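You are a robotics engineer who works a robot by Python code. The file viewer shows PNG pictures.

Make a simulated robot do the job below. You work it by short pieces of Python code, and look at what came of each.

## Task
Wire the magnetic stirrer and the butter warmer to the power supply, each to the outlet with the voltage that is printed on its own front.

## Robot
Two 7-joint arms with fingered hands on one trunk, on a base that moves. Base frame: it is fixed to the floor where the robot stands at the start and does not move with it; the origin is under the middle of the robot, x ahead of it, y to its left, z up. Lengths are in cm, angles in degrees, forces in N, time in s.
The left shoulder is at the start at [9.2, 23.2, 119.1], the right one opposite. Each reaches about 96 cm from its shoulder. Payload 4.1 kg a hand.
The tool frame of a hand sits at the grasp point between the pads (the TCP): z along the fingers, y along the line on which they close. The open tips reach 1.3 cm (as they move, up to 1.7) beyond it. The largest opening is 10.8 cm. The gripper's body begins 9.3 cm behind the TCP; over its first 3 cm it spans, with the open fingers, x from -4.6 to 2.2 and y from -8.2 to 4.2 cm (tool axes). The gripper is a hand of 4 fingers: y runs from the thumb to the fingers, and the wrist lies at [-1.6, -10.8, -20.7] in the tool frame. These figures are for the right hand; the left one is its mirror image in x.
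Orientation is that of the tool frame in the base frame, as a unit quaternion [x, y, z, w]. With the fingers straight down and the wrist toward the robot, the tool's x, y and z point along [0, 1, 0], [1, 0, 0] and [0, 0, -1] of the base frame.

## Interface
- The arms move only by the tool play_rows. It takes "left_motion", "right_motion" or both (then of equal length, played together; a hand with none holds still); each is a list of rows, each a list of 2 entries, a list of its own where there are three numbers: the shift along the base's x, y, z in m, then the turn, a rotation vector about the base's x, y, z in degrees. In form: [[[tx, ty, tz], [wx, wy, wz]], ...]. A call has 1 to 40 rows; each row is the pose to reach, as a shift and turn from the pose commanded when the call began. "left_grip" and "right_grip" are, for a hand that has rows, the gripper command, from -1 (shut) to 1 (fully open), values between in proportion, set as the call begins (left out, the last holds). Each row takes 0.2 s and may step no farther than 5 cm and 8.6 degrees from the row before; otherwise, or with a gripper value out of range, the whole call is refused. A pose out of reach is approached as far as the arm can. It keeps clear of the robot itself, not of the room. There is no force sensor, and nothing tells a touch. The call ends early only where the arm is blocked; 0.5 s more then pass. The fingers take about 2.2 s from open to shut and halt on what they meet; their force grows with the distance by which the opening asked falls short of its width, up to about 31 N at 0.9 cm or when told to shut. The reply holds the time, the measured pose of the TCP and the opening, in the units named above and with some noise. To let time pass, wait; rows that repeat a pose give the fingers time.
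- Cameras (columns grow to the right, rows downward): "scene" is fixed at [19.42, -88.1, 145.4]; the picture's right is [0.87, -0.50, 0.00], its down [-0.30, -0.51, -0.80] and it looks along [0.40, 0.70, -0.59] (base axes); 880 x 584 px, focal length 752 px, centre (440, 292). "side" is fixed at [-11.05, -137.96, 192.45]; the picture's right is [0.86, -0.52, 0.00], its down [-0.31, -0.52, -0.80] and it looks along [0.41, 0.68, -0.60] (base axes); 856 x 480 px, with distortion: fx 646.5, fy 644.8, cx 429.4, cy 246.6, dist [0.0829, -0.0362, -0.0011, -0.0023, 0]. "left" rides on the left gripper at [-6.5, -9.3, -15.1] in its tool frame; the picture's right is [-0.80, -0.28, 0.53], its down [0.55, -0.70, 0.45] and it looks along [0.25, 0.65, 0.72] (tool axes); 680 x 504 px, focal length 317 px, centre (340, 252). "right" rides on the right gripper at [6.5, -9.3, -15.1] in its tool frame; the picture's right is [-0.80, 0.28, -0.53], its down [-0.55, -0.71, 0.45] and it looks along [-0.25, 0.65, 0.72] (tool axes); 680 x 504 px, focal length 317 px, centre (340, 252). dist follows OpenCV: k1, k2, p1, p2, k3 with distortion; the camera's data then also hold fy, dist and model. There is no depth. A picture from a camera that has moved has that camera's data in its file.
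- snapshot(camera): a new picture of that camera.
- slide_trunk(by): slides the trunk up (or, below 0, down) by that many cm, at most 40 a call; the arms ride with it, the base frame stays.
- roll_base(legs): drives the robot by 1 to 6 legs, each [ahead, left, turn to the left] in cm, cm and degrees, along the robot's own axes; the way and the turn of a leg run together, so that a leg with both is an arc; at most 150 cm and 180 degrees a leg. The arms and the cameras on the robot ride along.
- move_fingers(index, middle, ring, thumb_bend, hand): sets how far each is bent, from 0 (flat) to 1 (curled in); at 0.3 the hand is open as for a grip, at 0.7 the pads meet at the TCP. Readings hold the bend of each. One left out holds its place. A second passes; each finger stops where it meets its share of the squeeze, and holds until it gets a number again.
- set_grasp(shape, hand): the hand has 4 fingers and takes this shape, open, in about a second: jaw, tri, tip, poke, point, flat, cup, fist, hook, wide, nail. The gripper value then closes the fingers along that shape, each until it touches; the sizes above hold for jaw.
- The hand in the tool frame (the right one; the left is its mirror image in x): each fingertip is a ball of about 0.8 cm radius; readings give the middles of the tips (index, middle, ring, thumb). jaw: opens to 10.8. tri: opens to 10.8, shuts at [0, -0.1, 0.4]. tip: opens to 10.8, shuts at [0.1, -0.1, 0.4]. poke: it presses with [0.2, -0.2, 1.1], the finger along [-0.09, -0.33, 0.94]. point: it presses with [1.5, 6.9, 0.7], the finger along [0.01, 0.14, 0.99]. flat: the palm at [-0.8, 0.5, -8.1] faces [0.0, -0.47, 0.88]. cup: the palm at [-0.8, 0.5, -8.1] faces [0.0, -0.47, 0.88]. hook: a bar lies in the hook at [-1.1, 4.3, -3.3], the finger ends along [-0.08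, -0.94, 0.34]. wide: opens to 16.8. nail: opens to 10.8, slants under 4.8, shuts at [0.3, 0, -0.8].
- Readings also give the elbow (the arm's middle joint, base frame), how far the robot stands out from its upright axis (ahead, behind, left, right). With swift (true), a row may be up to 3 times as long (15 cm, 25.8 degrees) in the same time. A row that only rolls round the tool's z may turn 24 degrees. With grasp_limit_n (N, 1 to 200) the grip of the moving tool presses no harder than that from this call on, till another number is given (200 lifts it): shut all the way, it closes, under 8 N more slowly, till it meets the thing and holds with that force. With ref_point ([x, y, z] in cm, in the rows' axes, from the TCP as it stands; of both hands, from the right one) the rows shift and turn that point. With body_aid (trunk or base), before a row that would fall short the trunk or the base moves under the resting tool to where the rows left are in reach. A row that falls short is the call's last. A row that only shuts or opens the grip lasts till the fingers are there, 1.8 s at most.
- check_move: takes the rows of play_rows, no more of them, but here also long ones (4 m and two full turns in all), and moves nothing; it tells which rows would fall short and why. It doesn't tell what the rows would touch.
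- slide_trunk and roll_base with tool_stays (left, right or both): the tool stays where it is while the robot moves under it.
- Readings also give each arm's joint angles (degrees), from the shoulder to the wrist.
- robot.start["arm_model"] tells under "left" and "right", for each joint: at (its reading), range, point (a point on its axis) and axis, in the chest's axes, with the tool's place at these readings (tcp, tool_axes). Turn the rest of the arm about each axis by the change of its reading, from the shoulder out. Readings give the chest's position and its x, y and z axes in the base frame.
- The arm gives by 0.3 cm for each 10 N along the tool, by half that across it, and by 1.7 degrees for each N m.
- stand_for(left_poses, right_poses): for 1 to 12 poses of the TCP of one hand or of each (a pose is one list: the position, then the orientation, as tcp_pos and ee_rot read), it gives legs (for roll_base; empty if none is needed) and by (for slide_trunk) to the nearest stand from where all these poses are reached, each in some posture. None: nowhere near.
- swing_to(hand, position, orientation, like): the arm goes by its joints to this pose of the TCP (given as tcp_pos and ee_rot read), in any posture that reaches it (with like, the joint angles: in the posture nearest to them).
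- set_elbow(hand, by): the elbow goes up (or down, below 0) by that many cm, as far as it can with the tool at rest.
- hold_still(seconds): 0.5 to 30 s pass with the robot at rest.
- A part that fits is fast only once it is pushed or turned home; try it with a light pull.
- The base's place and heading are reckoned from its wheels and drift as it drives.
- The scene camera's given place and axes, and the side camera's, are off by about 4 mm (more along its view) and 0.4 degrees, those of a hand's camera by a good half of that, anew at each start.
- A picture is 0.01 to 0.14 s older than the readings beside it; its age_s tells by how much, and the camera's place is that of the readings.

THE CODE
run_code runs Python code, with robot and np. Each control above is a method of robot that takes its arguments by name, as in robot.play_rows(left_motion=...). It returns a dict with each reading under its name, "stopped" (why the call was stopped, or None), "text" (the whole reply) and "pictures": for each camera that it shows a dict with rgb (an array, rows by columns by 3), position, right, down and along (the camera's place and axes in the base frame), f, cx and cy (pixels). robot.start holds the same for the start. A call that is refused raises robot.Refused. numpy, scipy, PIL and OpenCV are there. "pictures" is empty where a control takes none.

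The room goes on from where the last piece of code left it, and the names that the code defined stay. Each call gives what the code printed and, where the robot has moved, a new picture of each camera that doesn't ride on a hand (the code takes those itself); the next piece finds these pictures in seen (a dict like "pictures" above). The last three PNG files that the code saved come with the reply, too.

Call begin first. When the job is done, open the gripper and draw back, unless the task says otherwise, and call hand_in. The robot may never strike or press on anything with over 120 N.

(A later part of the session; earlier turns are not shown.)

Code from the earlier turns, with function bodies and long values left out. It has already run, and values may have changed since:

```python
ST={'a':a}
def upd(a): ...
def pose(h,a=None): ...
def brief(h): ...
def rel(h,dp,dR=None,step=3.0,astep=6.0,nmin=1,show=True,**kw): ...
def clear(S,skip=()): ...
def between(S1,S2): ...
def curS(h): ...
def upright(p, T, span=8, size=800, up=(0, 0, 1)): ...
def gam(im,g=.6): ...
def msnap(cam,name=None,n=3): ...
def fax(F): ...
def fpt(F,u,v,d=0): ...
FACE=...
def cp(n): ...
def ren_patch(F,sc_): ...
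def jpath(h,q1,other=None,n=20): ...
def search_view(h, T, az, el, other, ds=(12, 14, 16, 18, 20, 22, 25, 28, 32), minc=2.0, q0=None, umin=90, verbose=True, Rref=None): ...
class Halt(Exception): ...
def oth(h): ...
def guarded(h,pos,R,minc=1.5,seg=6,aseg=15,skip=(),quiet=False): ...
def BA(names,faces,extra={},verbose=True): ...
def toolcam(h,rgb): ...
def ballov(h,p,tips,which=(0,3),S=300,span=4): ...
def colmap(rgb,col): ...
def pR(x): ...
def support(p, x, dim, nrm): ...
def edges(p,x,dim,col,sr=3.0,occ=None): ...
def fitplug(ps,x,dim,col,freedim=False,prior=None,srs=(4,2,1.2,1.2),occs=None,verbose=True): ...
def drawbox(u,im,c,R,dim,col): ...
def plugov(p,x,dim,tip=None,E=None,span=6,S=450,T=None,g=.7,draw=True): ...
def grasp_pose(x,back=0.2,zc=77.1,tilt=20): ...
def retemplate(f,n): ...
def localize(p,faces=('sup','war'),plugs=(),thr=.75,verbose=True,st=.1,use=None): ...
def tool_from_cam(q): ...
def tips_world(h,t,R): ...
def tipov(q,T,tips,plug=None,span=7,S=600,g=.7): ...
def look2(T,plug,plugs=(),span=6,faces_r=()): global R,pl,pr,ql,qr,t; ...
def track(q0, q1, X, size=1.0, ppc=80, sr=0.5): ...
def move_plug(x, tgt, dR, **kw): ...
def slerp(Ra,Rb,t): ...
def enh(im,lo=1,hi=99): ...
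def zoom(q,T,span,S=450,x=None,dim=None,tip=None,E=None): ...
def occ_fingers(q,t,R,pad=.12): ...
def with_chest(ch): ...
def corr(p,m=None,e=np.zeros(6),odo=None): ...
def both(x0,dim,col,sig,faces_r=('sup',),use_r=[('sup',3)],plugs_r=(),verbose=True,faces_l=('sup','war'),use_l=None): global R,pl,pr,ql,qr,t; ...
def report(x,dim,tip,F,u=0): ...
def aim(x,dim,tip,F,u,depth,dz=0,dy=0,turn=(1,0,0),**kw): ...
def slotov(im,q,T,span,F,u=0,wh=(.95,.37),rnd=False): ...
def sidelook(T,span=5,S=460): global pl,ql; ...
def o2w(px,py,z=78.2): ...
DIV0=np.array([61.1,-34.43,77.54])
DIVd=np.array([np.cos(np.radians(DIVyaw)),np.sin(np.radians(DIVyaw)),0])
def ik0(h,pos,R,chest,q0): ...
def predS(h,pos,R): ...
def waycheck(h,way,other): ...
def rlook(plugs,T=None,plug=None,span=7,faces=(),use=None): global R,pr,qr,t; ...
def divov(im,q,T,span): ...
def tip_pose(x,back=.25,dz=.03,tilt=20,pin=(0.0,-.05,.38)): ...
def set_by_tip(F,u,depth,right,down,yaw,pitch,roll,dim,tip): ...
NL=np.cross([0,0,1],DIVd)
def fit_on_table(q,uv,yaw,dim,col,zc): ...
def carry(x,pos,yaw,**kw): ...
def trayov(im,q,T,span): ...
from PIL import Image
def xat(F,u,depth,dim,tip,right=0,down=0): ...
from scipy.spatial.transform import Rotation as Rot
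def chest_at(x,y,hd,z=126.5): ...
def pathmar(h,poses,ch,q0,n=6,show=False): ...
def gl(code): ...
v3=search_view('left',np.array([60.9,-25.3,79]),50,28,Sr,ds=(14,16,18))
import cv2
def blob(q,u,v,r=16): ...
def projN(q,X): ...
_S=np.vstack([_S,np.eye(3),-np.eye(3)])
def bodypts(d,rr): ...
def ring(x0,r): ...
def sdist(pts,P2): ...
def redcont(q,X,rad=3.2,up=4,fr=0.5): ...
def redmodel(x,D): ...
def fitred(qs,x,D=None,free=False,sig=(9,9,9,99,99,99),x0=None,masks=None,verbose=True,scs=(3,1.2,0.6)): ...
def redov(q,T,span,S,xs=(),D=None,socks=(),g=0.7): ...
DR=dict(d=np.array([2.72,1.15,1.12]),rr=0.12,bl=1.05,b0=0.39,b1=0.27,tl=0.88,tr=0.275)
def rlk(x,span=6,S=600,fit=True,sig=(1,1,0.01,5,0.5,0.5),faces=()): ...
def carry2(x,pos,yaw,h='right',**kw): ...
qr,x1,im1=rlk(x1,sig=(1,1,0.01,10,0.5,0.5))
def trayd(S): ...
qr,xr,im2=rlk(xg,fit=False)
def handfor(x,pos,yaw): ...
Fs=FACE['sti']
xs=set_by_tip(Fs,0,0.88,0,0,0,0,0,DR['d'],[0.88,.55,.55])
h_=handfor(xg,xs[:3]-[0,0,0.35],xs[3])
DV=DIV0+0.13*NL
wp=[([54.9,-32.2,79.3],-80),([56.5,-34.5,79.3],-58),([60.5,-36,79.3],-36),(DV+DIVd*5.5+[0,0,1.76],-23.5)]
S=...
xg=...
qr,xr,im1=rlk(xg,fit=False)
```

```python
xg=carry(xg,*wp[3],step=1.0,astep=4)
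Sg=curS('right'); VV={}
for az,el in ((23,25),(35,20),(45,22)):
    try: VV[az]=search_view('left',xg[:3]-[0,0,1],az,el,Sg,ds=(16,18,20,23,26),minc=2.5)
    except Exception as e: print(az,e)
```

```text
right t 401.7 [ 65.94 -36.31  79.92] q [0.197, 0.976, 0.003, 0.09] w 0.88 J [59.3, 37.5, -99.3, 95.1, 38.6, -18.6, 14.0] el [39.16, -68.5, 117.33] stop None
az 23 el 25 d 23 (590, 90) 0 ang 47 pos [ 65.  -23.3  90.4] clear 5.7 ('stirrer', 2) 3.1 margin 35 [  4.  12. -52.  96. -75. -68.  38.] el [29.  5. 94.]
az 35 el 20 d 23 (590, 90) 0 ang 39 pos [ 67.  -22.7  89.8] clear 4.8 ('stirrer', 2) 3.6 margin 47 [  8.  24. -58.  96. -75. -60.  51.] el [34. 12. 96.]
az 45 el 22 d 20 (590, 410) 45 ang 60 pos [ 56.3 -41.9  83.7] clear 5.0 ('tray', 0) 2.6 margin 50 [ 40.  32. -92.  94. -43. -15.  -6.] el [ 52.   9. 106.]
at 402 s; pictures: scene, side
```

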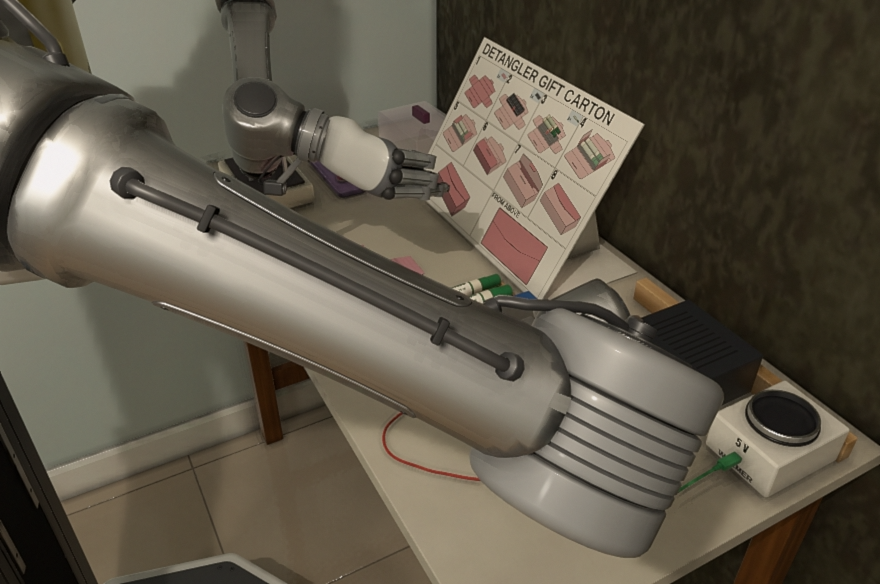

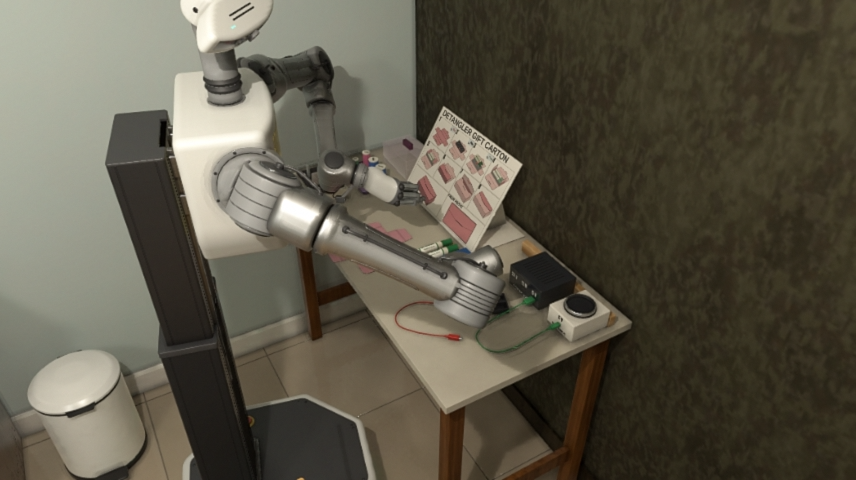

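```python
v=VV[23]
guarded('left',[63,-18,93],slerp(pose('left')[1],v[1],0.7))
guarded('left',v[0],v[1])
def divline(im,q,T,span):
    u=upright(q,np.array(T,float),span,im.shape[0])
    for b in (-0.5,0.5):
        p2=projN(u,[DV+NL*b,DV+NL*b+DIVd*12.8]); cv2.line(im,tuple(np.round(p2[0]*8).astype(int)),tuple(np.round(p2[1]*8).astype(int)),(0,255,0),1,cv2.LINE_AA,3)
    return im
pl=msnap('left','T1'); ql=localize(pl,faces=('sti','sup','war'),st=0.12)
p=msnap('right','T1r'); qr=corr(p)
xg2,_=fitred([ql,qr],xg,sig=(.3,.3,.3,3,3,3),scs=(1.5,0.8,0.5))
Image.fromarray(np.hstack([divline(redov(ql,xg[:3]-[0,0,.7],7,700,[xg2]),ql,xg[:3]-[0,0,.7],7),divline(redov(qr,xg[:3],7,700,[xg2]),qr,xg[:3],7)])).save('a.png')
```

```text
left t 405.4 [ 62.99 -17.98  93.1 ] q [0.777, 0.313, 0.546, -0.006] w 2.16 J [33.2, 40.4, -95.2, 114.7, -51.3, -95.6, 50.1] el [48.81, 15.99, 106.24] stop None
  min clearance 9.1 now (np.float64(9.1), 'stirrer', 1) 9.2
left t 407.6 [ 65.04 -23.25  90.24] q [0.735, 0.427, 0.527, -0.011] w 2.16 J [31.5, 26.2, -88.1, 99.4, -49.1, -100.8, 55.4] el [47.15, 7.81, 101.76] stop None
  min clearance 2.9 now (np.float64(5.5), 'stirrer', 2) 2.9
left e [-0.061 -0.016 -0.013 -0.1   -0.073  0.004] [('sti', 0, 1.0, 0.1), ('sti', 1, 0.99, 0.2), ('sti', 2, 1.0, 0.1), ('sti', 3, 1.0, 0.1), ('sup', 4, 0.85, 0.6)] []
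x [ 65.47 -36.25  79.21 -22.    -2.88   3.45] d [2.736 1.144 1.125] 0.405 0.242 inl 178 / 496 rms 0.51
at 408 s; pictures: scene, side, a.png
```

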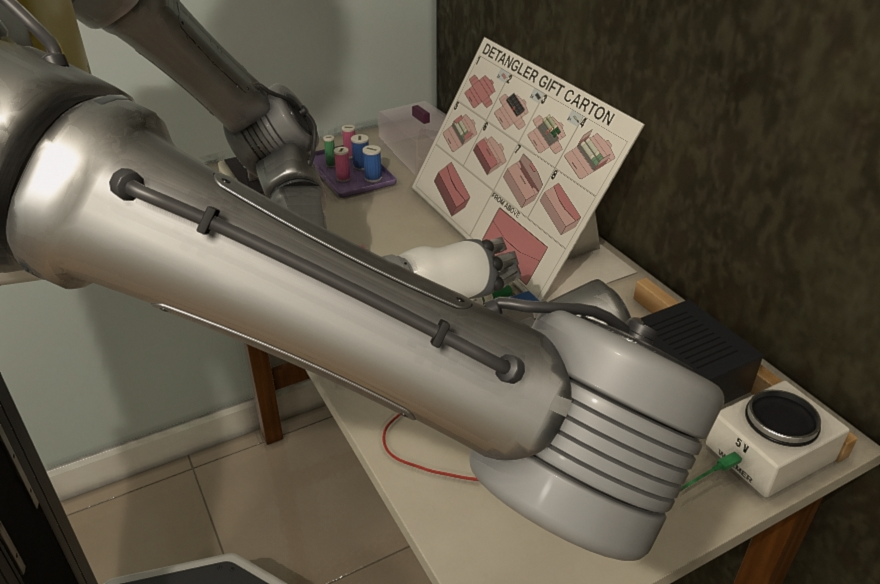

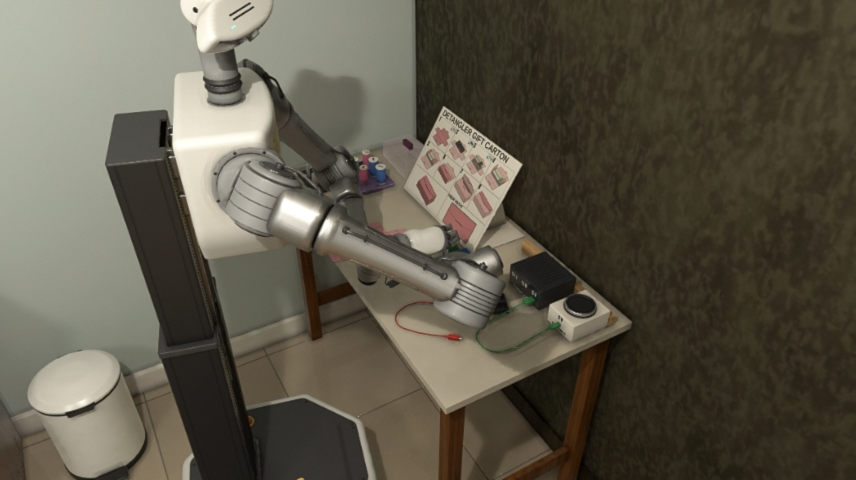

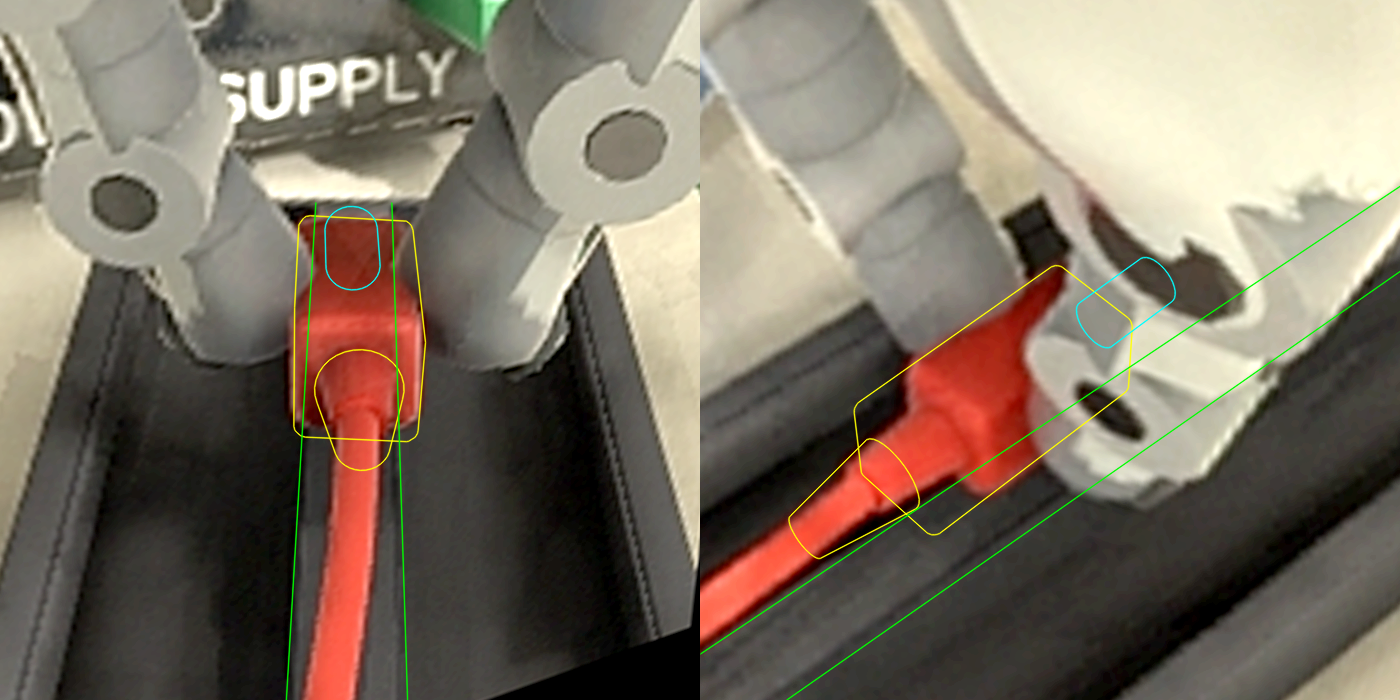

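```python
Tz=xg[:3]-[0,0,1.0]
def lz(T,span=5,S=460,xs=(),socks=()):
    global ql
    p=msnap('left','LZ'); ql=dict(ql); ql['rgb']=p['rgb']
    return redov(ql,T,span,S,xs,socks=socks)
ims=[]
rel('right',[0,0,-0.9],step=0.45); ims.append(lz(Tz))
rel('right',[0,0,-0.3],nmin=2); ims.append(lz(Tz))
rel('right',[0,0,0],nmin=3,grip=-1,grasp_limit_n=2); ims.append(lz(Tz))
print(ST['a']['right_fingertips'])
Image.fromarray(np.hstack(ims)).save('a.png')
```

```text
right t 409.3 [ 65.87 -36.28  78.9 ] q [0.197, 0.976, 0.003, 0.09] w 0.89 J [58.4, 36.6, -99.2, 93.8, 38.2, -18.3, 13.7] el [39.19, -67.94, 116.16] stop None
right t 410.2 [ 65.98 -36.13  78.91] q [0.198, 0.976, 0.004, 0.091] w 0.91 J [58.4, 36.5, -99.2, 93.4, 38.3, -18.1, 13.6] el [39.36, -68.29, 116.55] stop None
right t 411.3 [ 65.97 -36.13  78.91] q [0.198, 0.976, 0.004, 0.091] w 0.84 J [58.4, 36.5, -99.2, 93.5, 38.3, -18.1, 13.6] el [39.36, -68.29, 116.55] stop None
[[0.07, 1.24, 0.35], [-0.84, -0.25, -5.81], [-2.73, -0.72, -6.67], [-0.01, -1.29, 0.31]]
at 411 s; pictures: scene, side, a.png
```

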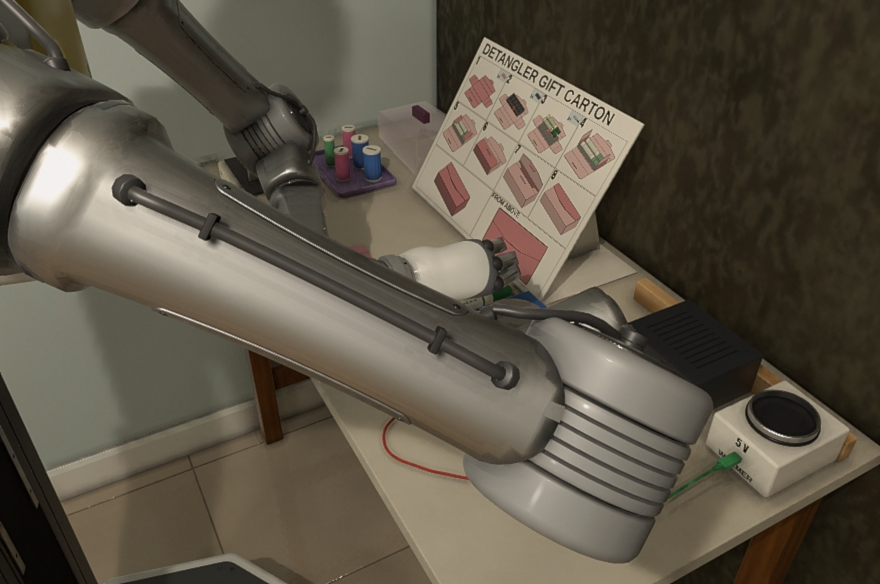

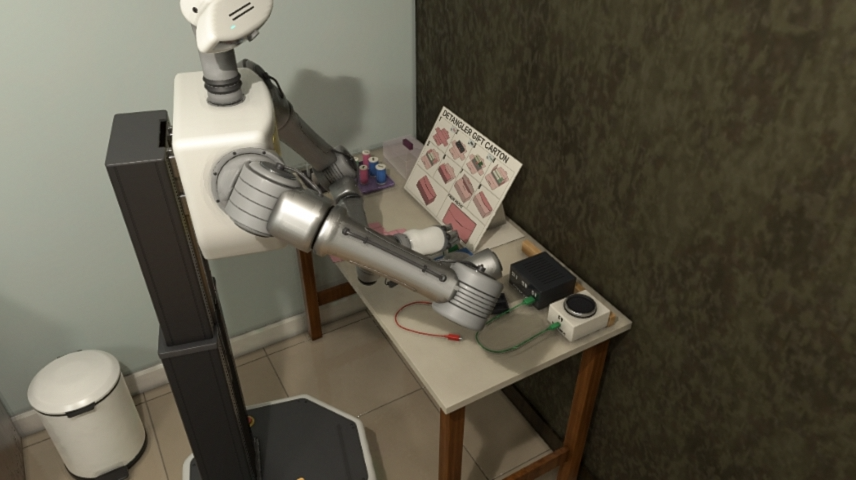

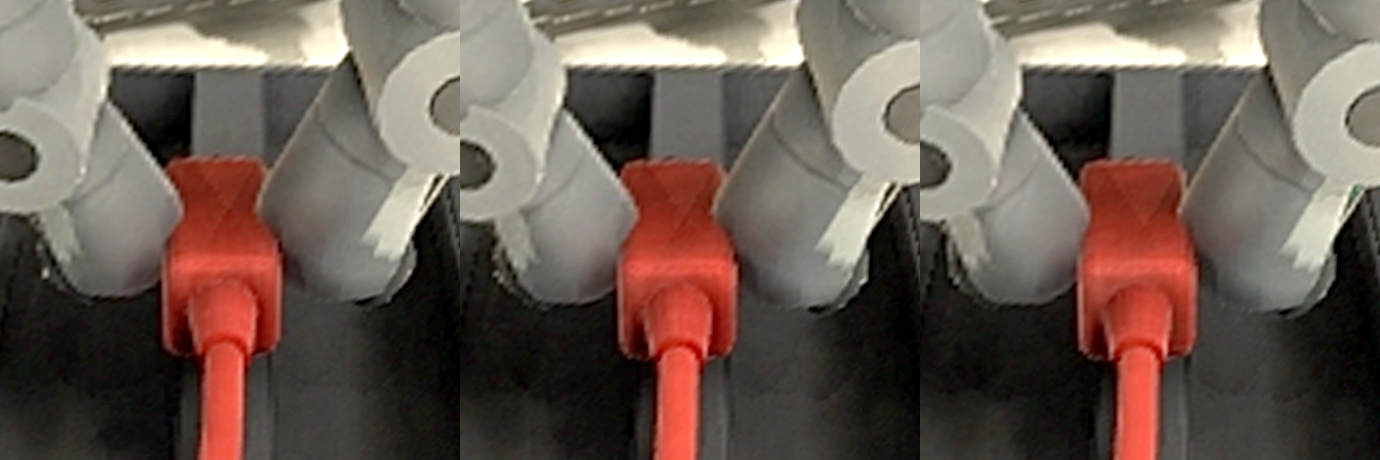

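```python
ims=[ims[-1]]
for s in (0.25,0.2):
    rel('right',[0,0,-s],nmin=3); ims.append(lz(Tz)); print(ST['a']['right_fingertips'])
Image.fromarray(np.hstack(ims)).save('a.png')
```

```text
right t 412.4 [ 65.81 -36.24  78.41] q [0.198, 0.976, 0.004, 0.091] w 1.02 J [58.1, 36.3, -99.3, 93.0, 38.2, -17.9, 13.5] el [39.32, -67.61, 116.45] stop None
[[0.09, 1.11, 0.44], [-0.86, -0.37, -5.59], [-2.7, -0.7, -6.46], [-0.01, -1.29, 0.31]]
right t 413.5 [ 65.96 -36.35  78.36] q [0.198, 0.976, 0.004, 0.091] w 1.02 J [58.0, 36.2, -99.3, 92.8, 38.1, -17.8, 13.4] el [39.35, -67.85, 116.05] stop None
[[0.08, 1.16, 0.37], [-0.86, -0.37, -5.59], [-2.7, -0.7, -6.46], [-0.01, -1.29, 0.31]]
at 413 s; pictures: scene, side, a.png
```

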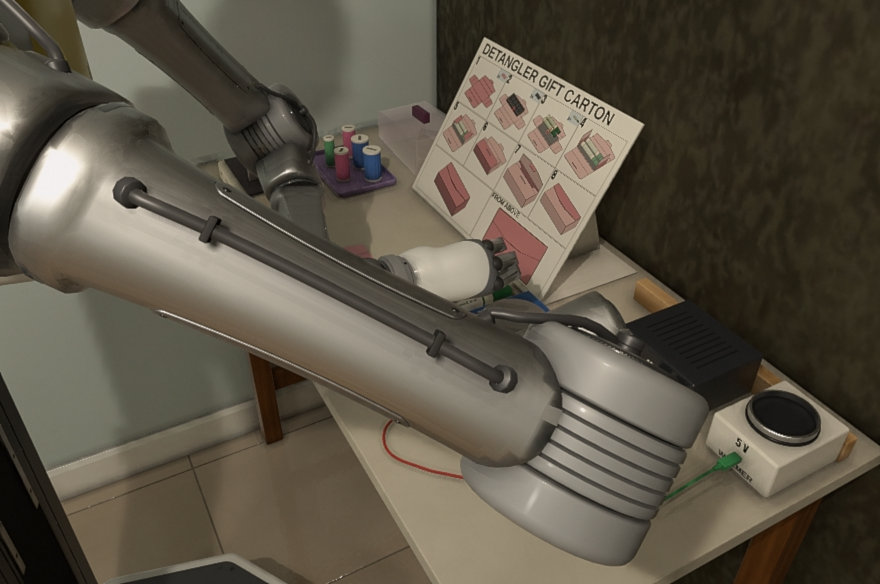

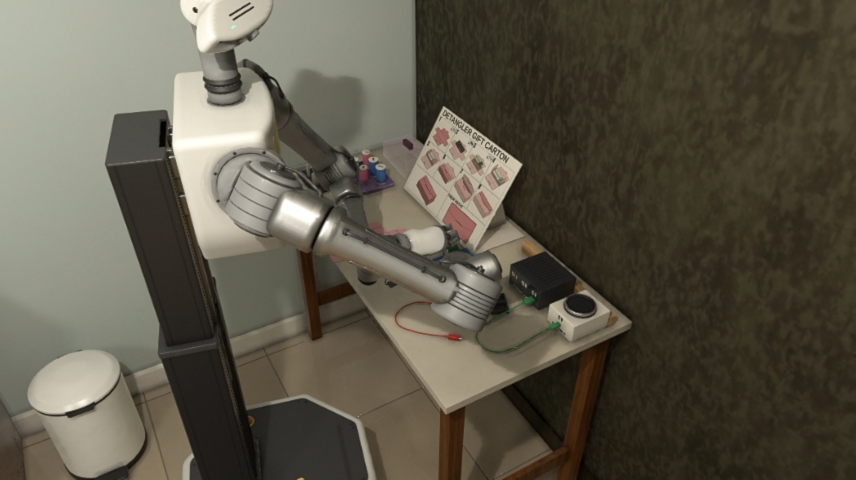

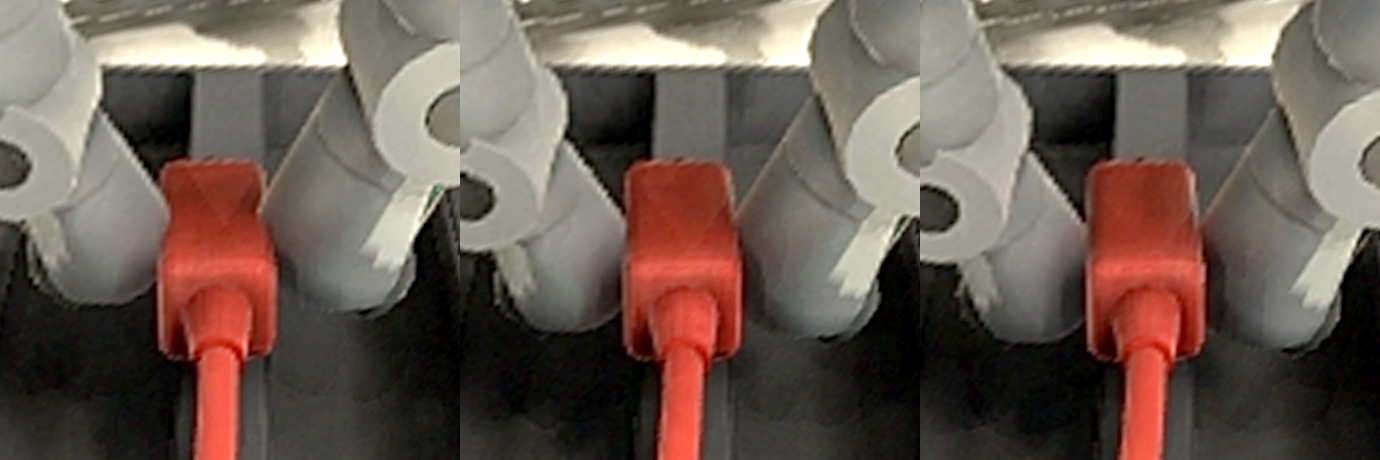

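```python
rel('right',[0,0,0],nmin=3,grip=-1,grasp_limit_n=10); ims=[lz(Tz)]
rel('right',[0,0,1.4],step=0.5); ims.append(lz(Tz+[0,0,1.2]))
rel('right',[0,0,0],nmin=4,grip=-1,grasp_limit_n=25); ims.append(lz(Tz+[0,0,1.2]))
print(ST['a']['right_fingertips'])
Image.fromarray(np.hstack(ims)).save('a.png')
```

```text
right t 414.6 [ 65.96 -36.35  78.34] q [0.198, 0.976, 0.004, 0.091] w 0.95 J [57.9, 36.2, -99.3, 92.8, 38.1, -17.7, 13.4] el [38.98, -67.96, 116.1] stop None
right t 415.7 [ 65.9  -36.3   79.66] q [0.198, 0.976, 0.003, 0.091] w 0.88 J [58.9, 37.1, -99.0, 94.8, 38.4, -18.8, 14.0] el [39.42, -68.41, 116.98] stop None
right t 417.2 [ 65.9  -36.32  79.65] q [0.198, 0.976, 0.004, 0.09] w 0.75 J [58.9, 37.1, -99.0, 94.8, 38.4, -18.8, 14.0] el [39.42, -68.41, 116.98] stop None
[[0.15, 0.94, 0.4], [-0.84, -0.2, -6.25], [-2.67, -0.46, -7.1], [0.16, -1.1, 0.29]]
at 417 s; pictures: scene, side, a.png
```

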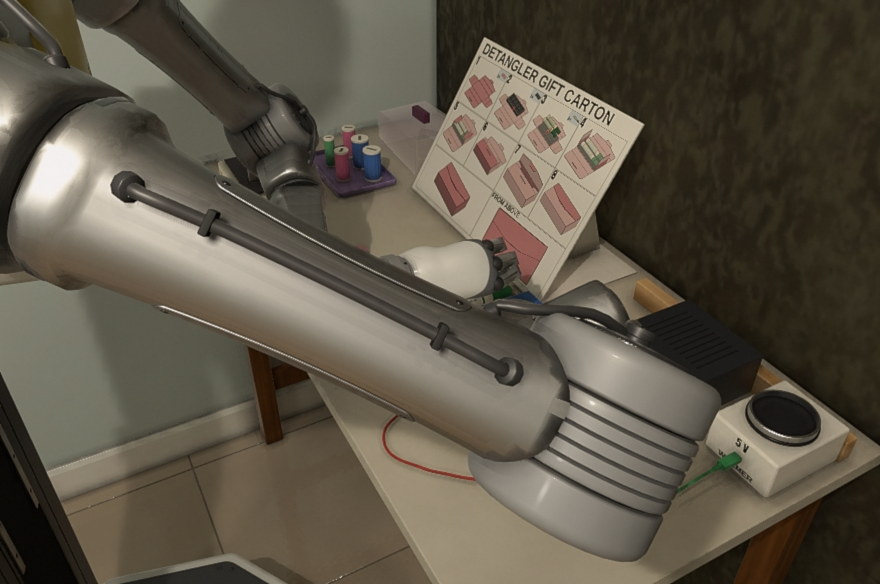

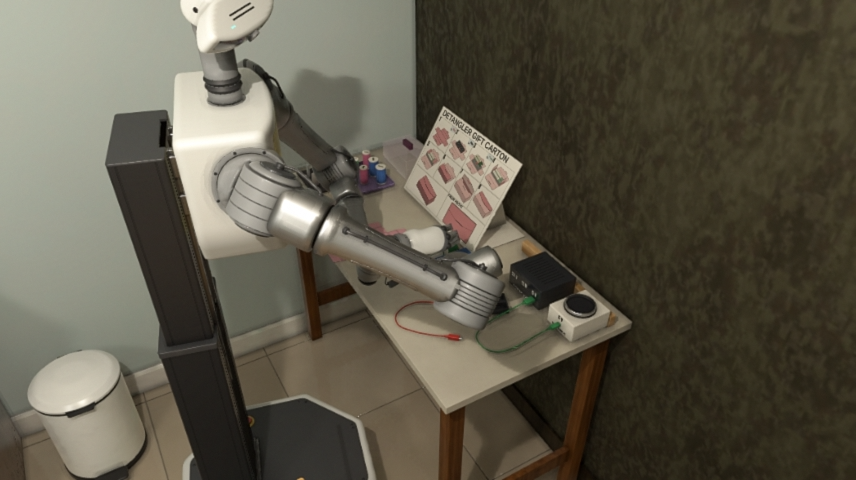

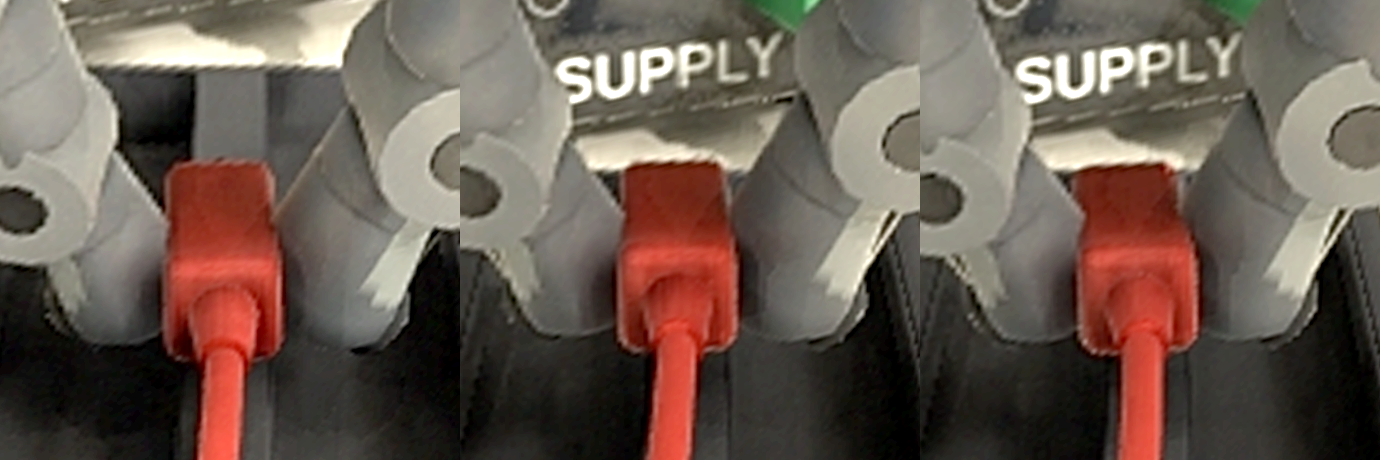

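```python
guarded('left',[63,-12,94],slerp(pose('left')[1],v3[1],0.7))
tt,RR=pose('right'); tw=tips_world('right',tt,RR); mid=(tw[0]+tw[3])/2
xg=np.r_[mid+DIVd*0.4+[0,0,0.03],-23.5,0,0]; print(xg)
wp=[([60,-34.3,79.6],-20),([56.5,-30.5,79.4],-10),([56.5,-26,79.0],-3)]
for pos,yw in wp:
    S=predS('right',*handfor(xg,pos,yw)); print(pos,yw,clear(S,skip=('table','tray')),trayd(S),between(S,curS('left'))[0])
```

```text
left t 421.6 [ 62.82 -11.86  93.95] q [0.797, 0.218, 0.562, 0.025] w 2.16 J [33.2, 56.5, -99.5, 120.5, -59.7, -82.4, 55.1] el [47.98, 24.38, 112.34] stop None
  min clearance 7.0 now (np.float64(12.0), 'markers', 2) 15.3
[ 66.197 -36.484  79.29  -23.5     0.      0.   ]
[60, -34.3, 79.6] -20 (np.float64(0.2), 'stirrer', 5) (1.13, 1) 11.9
[56.5, -30.5, 79.4] -10 (np.float64(2.4), 'stirrer', 9) (4.23, 1) 8.8
[56.5, -26, 79.0] -3 (np.float64(2.3), 'stirrer', 8) (5.47, 2) 5.8
at 422 s; pictures: scene, side
```

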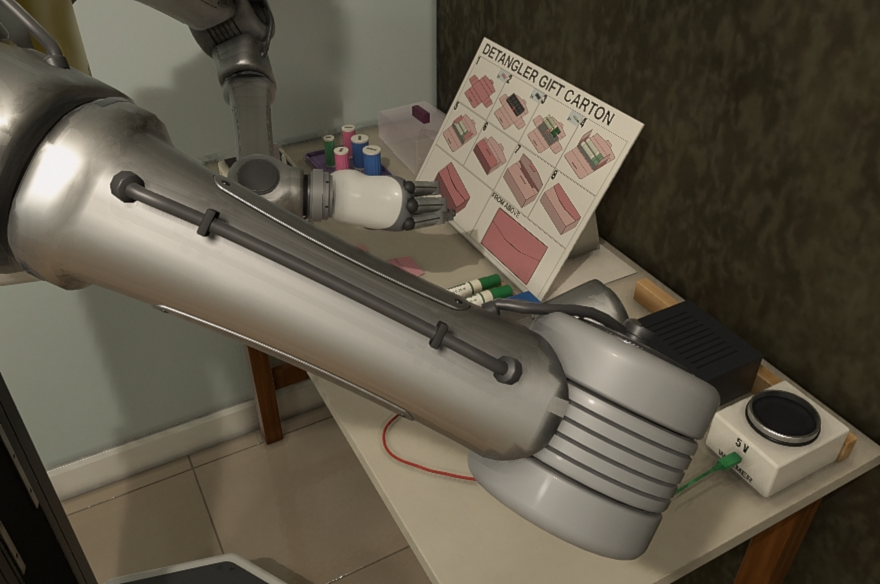

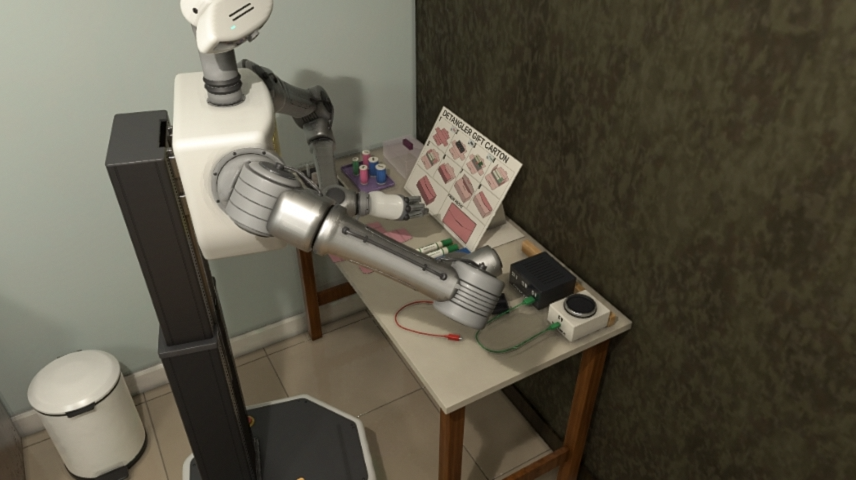

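```python
wp=[([60,-35.8,79.6],-25),([56.5,-33.5,79.4],-20),([56.3,-29,79.0],-8)]
for pos,yw in wp:
    S=predS('right',*handfor(xg,pos,yw)); c=clear(S,skip=('table','tray')); print(pos,yw,c,trayd(S),between(S,curS('left'))[0])
    assert c[0]>1
    xg=carry(xg,pos,yw,step=1.0,astep=4)
p=msnap('right','RG'); Image.fromarray(gam(p['rgb'],0.7)).save('a.png')
```

```text
[60, -35.8, 79.6] -25 (np.float64(1.1), 'stirrer', 5) (1.1, 1) 13.2
right t 423.9 [ 59.55 -35.62  80.1 ] q [0.212, 0.973, 0.005, 0.091] w 0.75 J [49.7, 41.4, -92.9, 105.7, 26.3, -27.7, 18.9] el [34.25, -70.66, 113.82] stop None
[56.5, -33.5, 79.4] -20 (np.float64(2.5), 'stirrer', 9) (3.67, 1) 11.3
right t 425.7 [ 56.09 -33.24  79.79] q [0.17, 0.981, 0.008, 0.091] w 0.78 J [48.8, 41.0, -94.8, 109.4, 24.3, -29.0, 17.2] el [34.03, -70.88, 112.81] stop None
[56.3, -29, 79.0] -8 (np.float64(2.5), 'stirrer', 9) (4.95, 1) 7.9
right t 427.2 [ 55.87 -28.89  79.41] q [0.066, 0.994, 0.015, 0.089] w 0.78 J [57.0, 35.6, -102.6, 106.4, 32.1, -23.0, 9.9] el [38.71, -67.97, 115.13] stop None
at 427 s; pictures: scene, side, a.png
```

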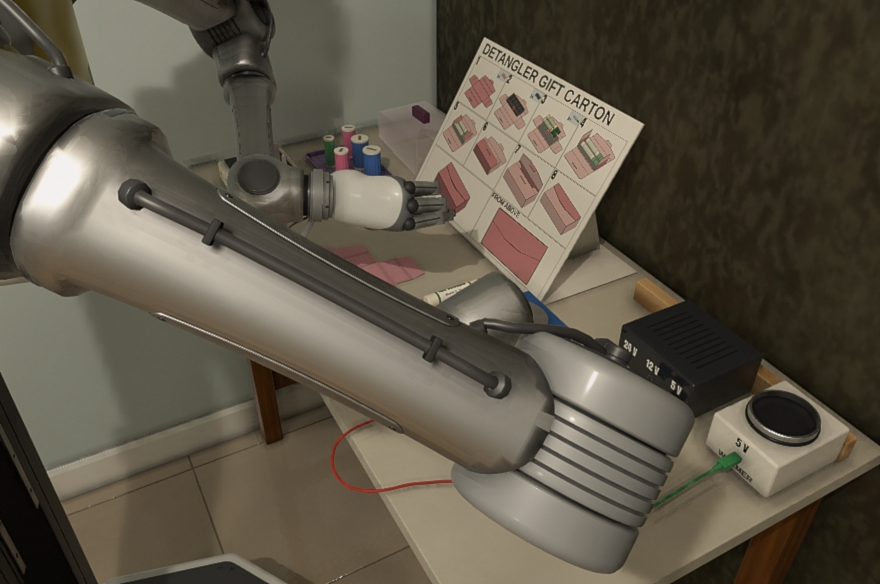

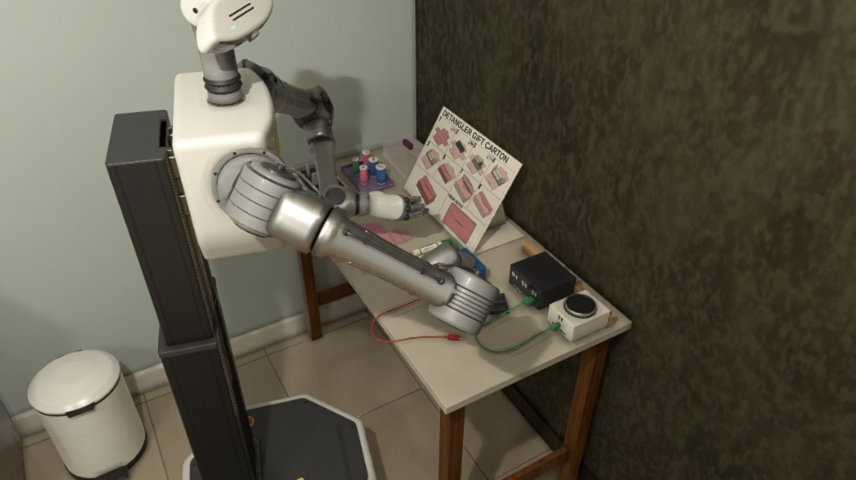

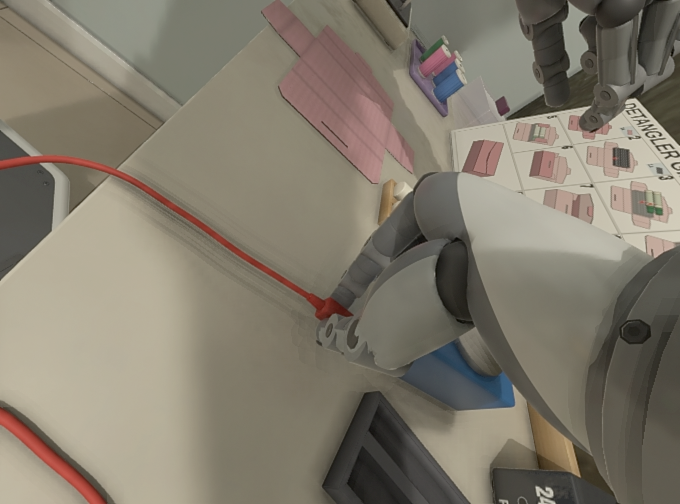

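```python
tipR=[0.88,.55,.55]
def xred(F,u,depth,right=0,down=0): return set_by_tip(F,u,depth,right,down,0,0,0,DR['d'],tipR)
xp=xred(Fs,0,-1.5)
S=predS('right',*handfor(xg,xp[:3],xp[3])); print(clear(S,skip=('table','tray')),between(S,curS('left'))[0])
xg=carry(xg,xp[:3],xp[3],step=1.0,astep=4)
xf=xred(Fs,0,0.88); Sg=np.vstack([curS('right'),predS('right',*handfor(xg,xf[:3],xf[3]))])
Ts=Fs['O']+[-1.5,0,0]; VV={}
for az,el in ((75,15),(70,22),(80,12),(5,25),(10,20)):
    try: VV[az]=search_view('left',Ts,az,el,Sg,ds=(14,16,18,20,23,26),minc=2.0)
    except Exception as e: print(az,e)
```

```text
(np.float64(1.0), 'stirrer', 8) 4.7
right t 429.0 [ 57.7  -23.77  79.18] q [0.003, 0.996, 0.021, 0.086] w 0.78 J [65.1, 26.9, -108.9, 99.7, 40.6, -16.7, 6.4] el [44.0, -62.18, 117.69] stop None
az 75 el 15 d 18 (590, 90) -15 ang 37 pos [ 72.2 -16.3  85.1] clear 2.0 ('markers', 2) 2.7 margin 43 [ 35.  55. -86.  85. -99. -46. 129.] el [ 50.  23. 113.]
az 70 el 22 d 18 (590, 90) -15 ang 30 pos [ 71.8 -16.1  85.5] clear 2.9 ('markers', 2) 2.5 margin 52 [ 25.  55. -72.  92. -89. -34. 109.] el [ 46.  25. 110.]
az 80 el 12 d 20 (590, 90) 0 ang 41 pos [ 70.8 -16.1  88.5] clear 3.8 ('table', 18) 2.9 margin 44 [  40.   57.  -94.   84. -109.  -58.  128.] el [ 52.  23. 115.]
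az 5 el 25 d 18 (590, 90) -30 ang 66 pos [56.9 -9.3 82.4] clear 2.4 ('markers', 0) 2.9 margin 31 [-16.   8. -40. 100. -77. -75.  66.] el [16.  7. 94.]
az 10 el 20 d 18 (590, 252) -45 ang 56 pos [ 60.8 -13.3  84.9] clear 2.1 ('markers', 1) 2.1 margin 47 [ -8.  24. -50.  96. -88. -67.  94.] el [23. 15. 96.]
at 429 s; pictures: scene, side
```

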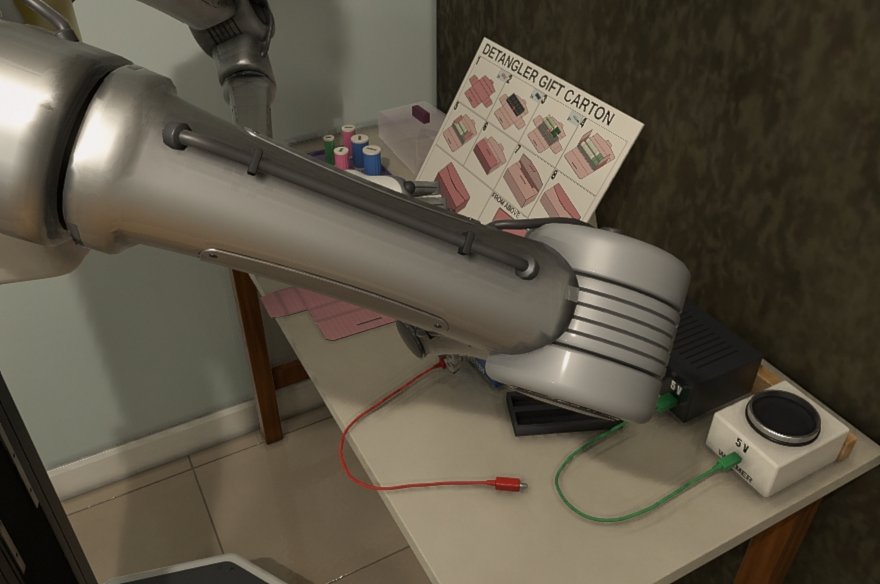

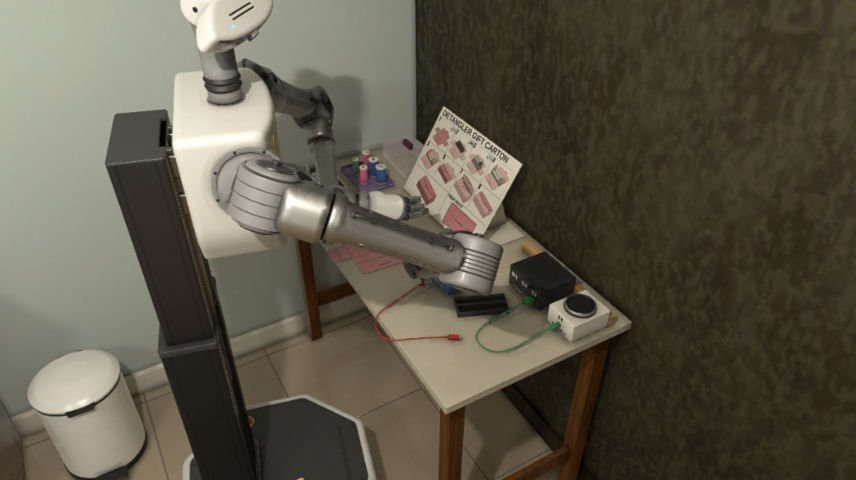

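```python
Sg=curS('right')
for az,el in ((3,32),(6,28)):
    VV[az]=search_view('left',Ts,az,el,Sg,ds=(18,20,23,26),minc=3.0,q0=ST['a']['left_joint angles'])
for k in (3,6):
    v=VV[k]; pl_,Rl=pose('left')
    waycheck('left',[(np.array([60,-9,93.]),slerp(Rl,v[1],0.5)),(v[0]+[0,1,3],v[1]),(v[0],v[1])],Sg)
```

```text
az 3 el 32 d 20 (590, 90) -30 ang 68 pos [55.1 -9.3 84. ] clear 4.3 ('markers', 0) 3.7 margin 27 [-17.   4. -40. 105. -72. -79.  54.] el [15.  4. 94.]
az 6 el 28 d 20 (590, 90) -30 ang 65 pos [55.6 -9.  83.6] clear 3.9 ('markers', 0) 4.1 margin 31 [-17.   8. -41. 105. -74. -76.  60.] el [15.  7. 94.]
[60. -9. 93.] (np.float64(10.0), 'misc', 19) 4.9 margin 11 [  22.   45.  -86.  122.  -51. -104.   60.] elbow [ 43.  21. 105.]
[55.1 -8.3 87. ] (np.float64(7.1), 'markers', 0) 5.9 margin 1 [   7.   28.  -69.  115.  -48. -114.   70.] elbow [33. 15. 97.]
[55.1 -9.3 84. ] (np.float64(4.3), 'markers', 0) 3.7 margin 1 [   9.   28.  -72.  109.  -46. -114.   76.] elbow [34. 14. 97.]
[60. -9. 93.] (np.float64(10.3), 'misc', 19) 4.9 margin 12 [  22.   46.  -88.  122.  -53. -103.   62.] elbow [ 43.  21. 105.]
[55.6 -8.  86.6] (np.float64(6.7), 'markers', 0) 6.1 margin 2 [   9.   32.  -73.  114.  -49. -113.   75.] elbow [35. 16. 98.]
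[55.6 -9.  83.6] (np.float64(3.9), 'markers', 0) 4.1 margin 3 [   9.   30.  -75.  108.  -48. -111.   80.] elbow [35. 15. 98.]
at 429 s; pictures: none, as the robot has not moved
```

```python
v=VV[6]; pl_,Rl=pose('left')
guarded('left',[60,-9,93.],slerp(Rl,v[1],0.5))
a=robot.set_elbow(hand='left',by=-7); upd(a); brief('left')
guarded('left',v[0]+[0,1,3],v[1])
guarded('left',v[0],v[1])
def fingermask(q,xc,axis,h='right'):
    t_,R_=pose(h); ft=np.array(ST['a'][h+'_fingertips'])
    pts=[]
    for tip_,j1,j2 in ((ft[0],[0.1,ft[0][1]+1.35,-1.0],[0.1,ft[0][1]+2.3,-3.5]),(ft[3],[0,ft[3][1]-1.3,-1.3],[-0.3,ft[3][1]-1.8,-3.5])):
        for s in np.linspace(0,1,4):
            pts.append(np.r_[tip_*(1-s)+np.array(j1)*s,0.95+0.15*s]); pts.append(np.r_[np.array(j1)*(1-s)+np.array(j2)*s,1.2])
    pts=np.array(pts); W=t_+R_.apply(pts[:,:3]); C0=np.array(q['position'])
    dist=np.linalg.norm(W-C0,axis=1); near=dist<np.linalg.norm(xc-C0)+0.6
    c2=projN(q,W[near]); 
    rad=[np.max(np.linalg.norm(projN(q,w+_S[:60]*r_)-c,axis=1)) for w,r_,c in zip(W[near],pts[near,3],c2)]
    e0,e1=projN(q,[xc,xc-axis*(DR['d'][0]/2+DR['bl']-0.1)]); dv=(e1-e0)/np.linalg.norm(e1-e0)
    def m(C):
        ok=(C-e1)@dv<0
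        for c,r_ in zip(c2,rad): ok&=np.linalg.norm(C-c,axis=1)>r_
        return ok
    return m
def heldfit(qs,x,sig=(.3,.3,.3,4,4,4),it=2):
    x0=x.copy()
    for i in range(it):
        ms=[fingermask(q,x[:3],pR(x)[:,0]) for q in qs]
        x,_=fitred(qs,x,sig=sig,x0=x0,masks=ms,scs=(1.5,0.8,0.5),verbose=i==it-1)
    return x
def tiprep(x,F,u):
    n_,ex_,ey_=fax(F); tp=x[:3]+pR(x)[:,0]*(DR['d'][0]/2+DR['tl']); d=tp-fpt(F,u,0)
    print('tip: depth %.2f right %.2f down %.2f | yaw %.1f pitch %.1f roll %.1f'%(d@n_,d@ex_,d@ey_,x[3]-F['yaw'],x[4],x[5]))
    return d@n_,d@ex_,d@ey_
pl=msnap('left','R1'); ql=localize(pl,faces=('sti',),st=0.12); q_rear=ql
p=msnap('right','R1r'); qr=corr(p)
xh=heldfit([ql,qr],xg); tiprep(xh,Fs,0)
Image.fromarray(np.hstack([redov(ql,Ts,6,700,[xh],socks=[(Fs,0)]),redov(qr,xh[:3],6,700,[xh])])).save('a.png')
```

```text
left t 432.5 [60.13 -9.02 92.9 ] q [0.744, 0.479, 0.466, 0.004] w 2.16 J [20.5, 46.1, -86.0, 121.7, -53.7, -101.3, 61.3] el [42.26, 21.53, 105.16] stop None
  min clearance 5.1 now (np.float64(10.0), 'misc', 19) 6.9
left t 434.0 [60.06 -8.98 92.93] q [0.744, 0.478, 0.468, 0.004] w 2.16 J [-3.8, 34.6, -56.2, 119.9, -64.8, -76.5, 44.6] el [27.54, 20.04, 98.49] stop None
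left t 437.0 [55.75 -8.13 86.49] q [0.626, 0.702, 0.34, -0.02] w 2.16 J [-10.1, 18.3, -50.2, 111.6, -66.1, -89.6, 59.9] el [20.89, 11.71, 94.51] stop None
  min clearance 5.8 now (np.float64(6.5), 'markers', 0) 5.8
left t 437.9 [55.48 -9.26 83.55] q [0.623, 0.704, 0.341, -0.023] w 2.16 J [-10.0, 16.6, -50.7, 105.8, -67.2, -88.4, 64.1] el [20.94, 10.69, 94.48] stop None
  min clearance 3.8 now (np.float64(3.9), 'markers', 0) 3.8
left e [ 0.006  0.032  0.007  0.002 -0.001  0.004] [('sti', 1, 0.83, 0.0)] []
x [ 57.99 -23.77  78.75   0.27   3.4   -2.23] d [2.736 1.144 1.125] 0.405 0.242 inl 83 / 115 rms 0.4
tip: depth -1.53 right -0.18 down 0.08 | yaw 1.2 pitch 3.4 roll -2.2
at 438 s; pictures: scene, side, a.png
```

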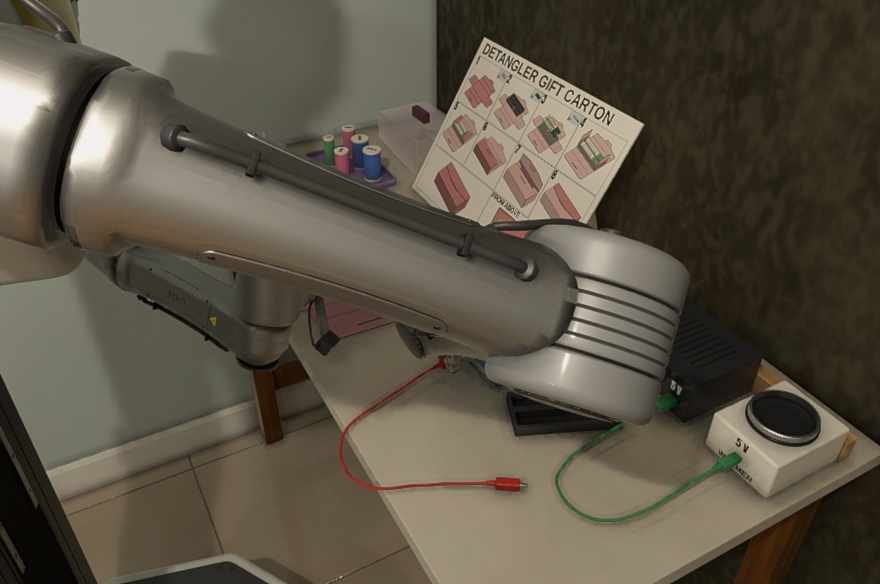

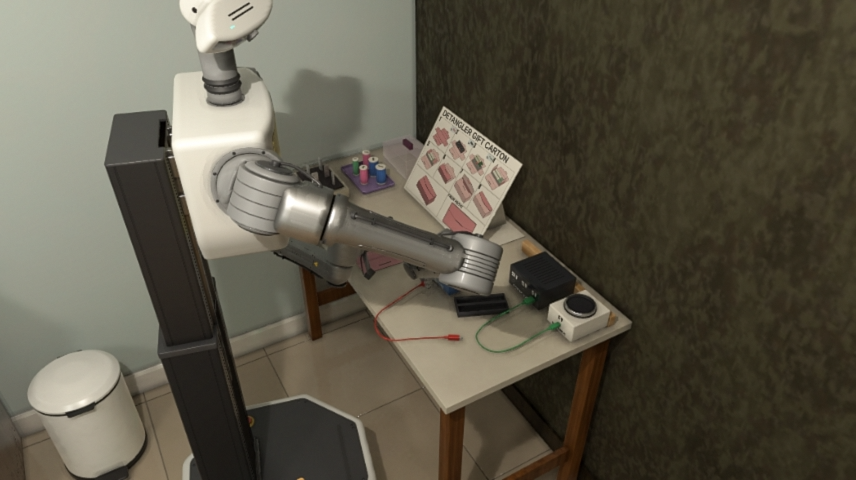

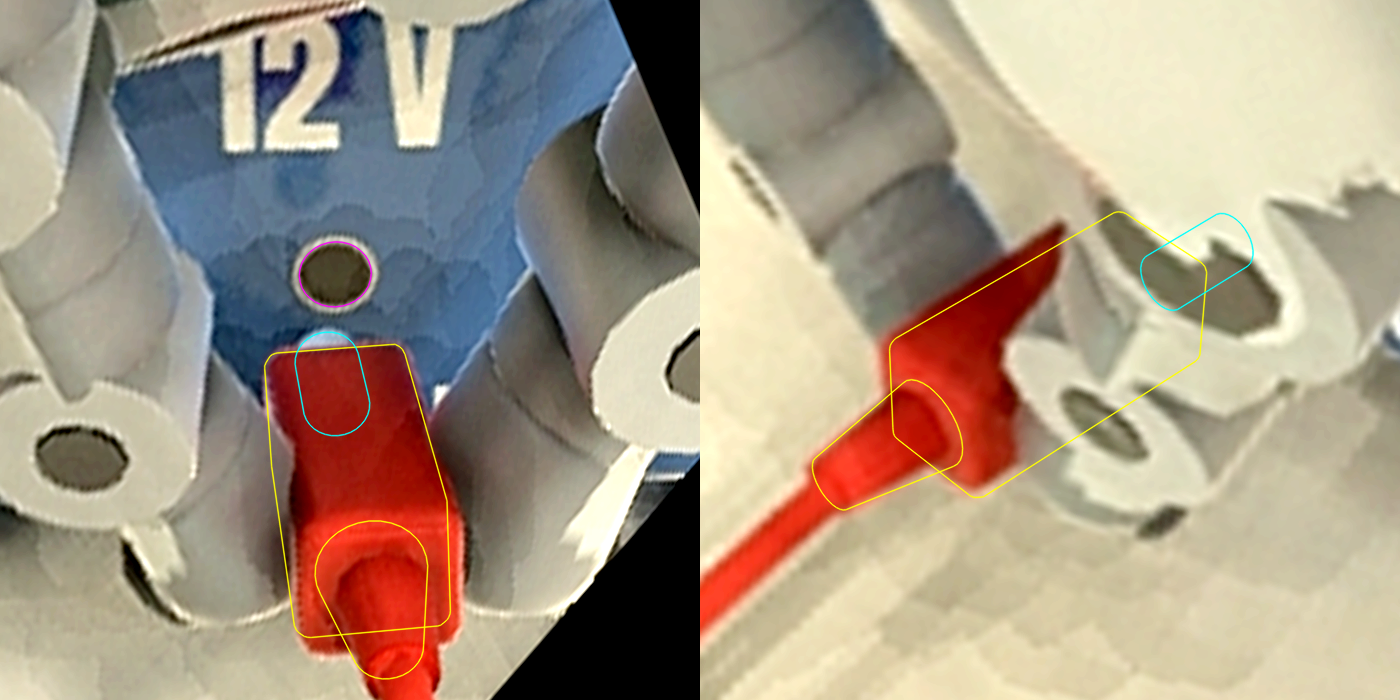

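```python
v_rearS=pose('left')
xf=xred(Fs,0,0.88); Sg=np.vstack([curS('right'),predS('right',*handfor(xg,xf[:3],xf[3]))])
vs=search_view('left',Ts,72,20,Sg,ds=(18,20,22),minc=2.8,q0=ST['a']['left_joint angles'])
pl_,Rl=pose('left')
wayS=[(np.array([57,-7,90.]),slerp(Rl,vs[1],0.2)),(np.array([64,-9,91.]),slerp(Rl,vs[1],0.65)),(vs[0]+[-1,1,3],vs[1]),(vs[0],vs[1])]
waycheck('left',wayS,curS('right'))
```

```text
az 72 el 20 d 20 (590, 90) -15 ang 74 pos [ 71.4 -14.5  86.1] clear 3.3 ('markers', 2) 3.4 margin 52 [ 27.  58. -76.  92. -94. -37. 118.] el [ 46.  26. 112.]
[57. -7. 90.] (np.float64(4.8), 'markers', 0) 4.5 margin 24 [-10.  29. -52. 120. -64. -80.  57.] elbow [22. 18. 97.]
[64. -9. 91.] (np.float64(8.4), 'markers', 1) 8.1 margin 24 [ -3.  51. -52. 116. -65. -48.  72.] elbow [ 31.  28. 105.]
[ 70.4 -13.5  89.1] (np.float64(5.3), 'b1', 1) 6.7 margin 30 [  14.   58.  -56.   98. -101.  -25.  117.] elbow [ 41.  29. 110.]
[ 71.4 -14.5  86.1] (np.float64(3.3), 'markers', 2) 5.1 margin 47 [  17.   55.  -59.   92. -106.  -27.  121.] elbow [ 42.  27. 109.]
at 438 s; pictures: none, as the robot has not moved
```

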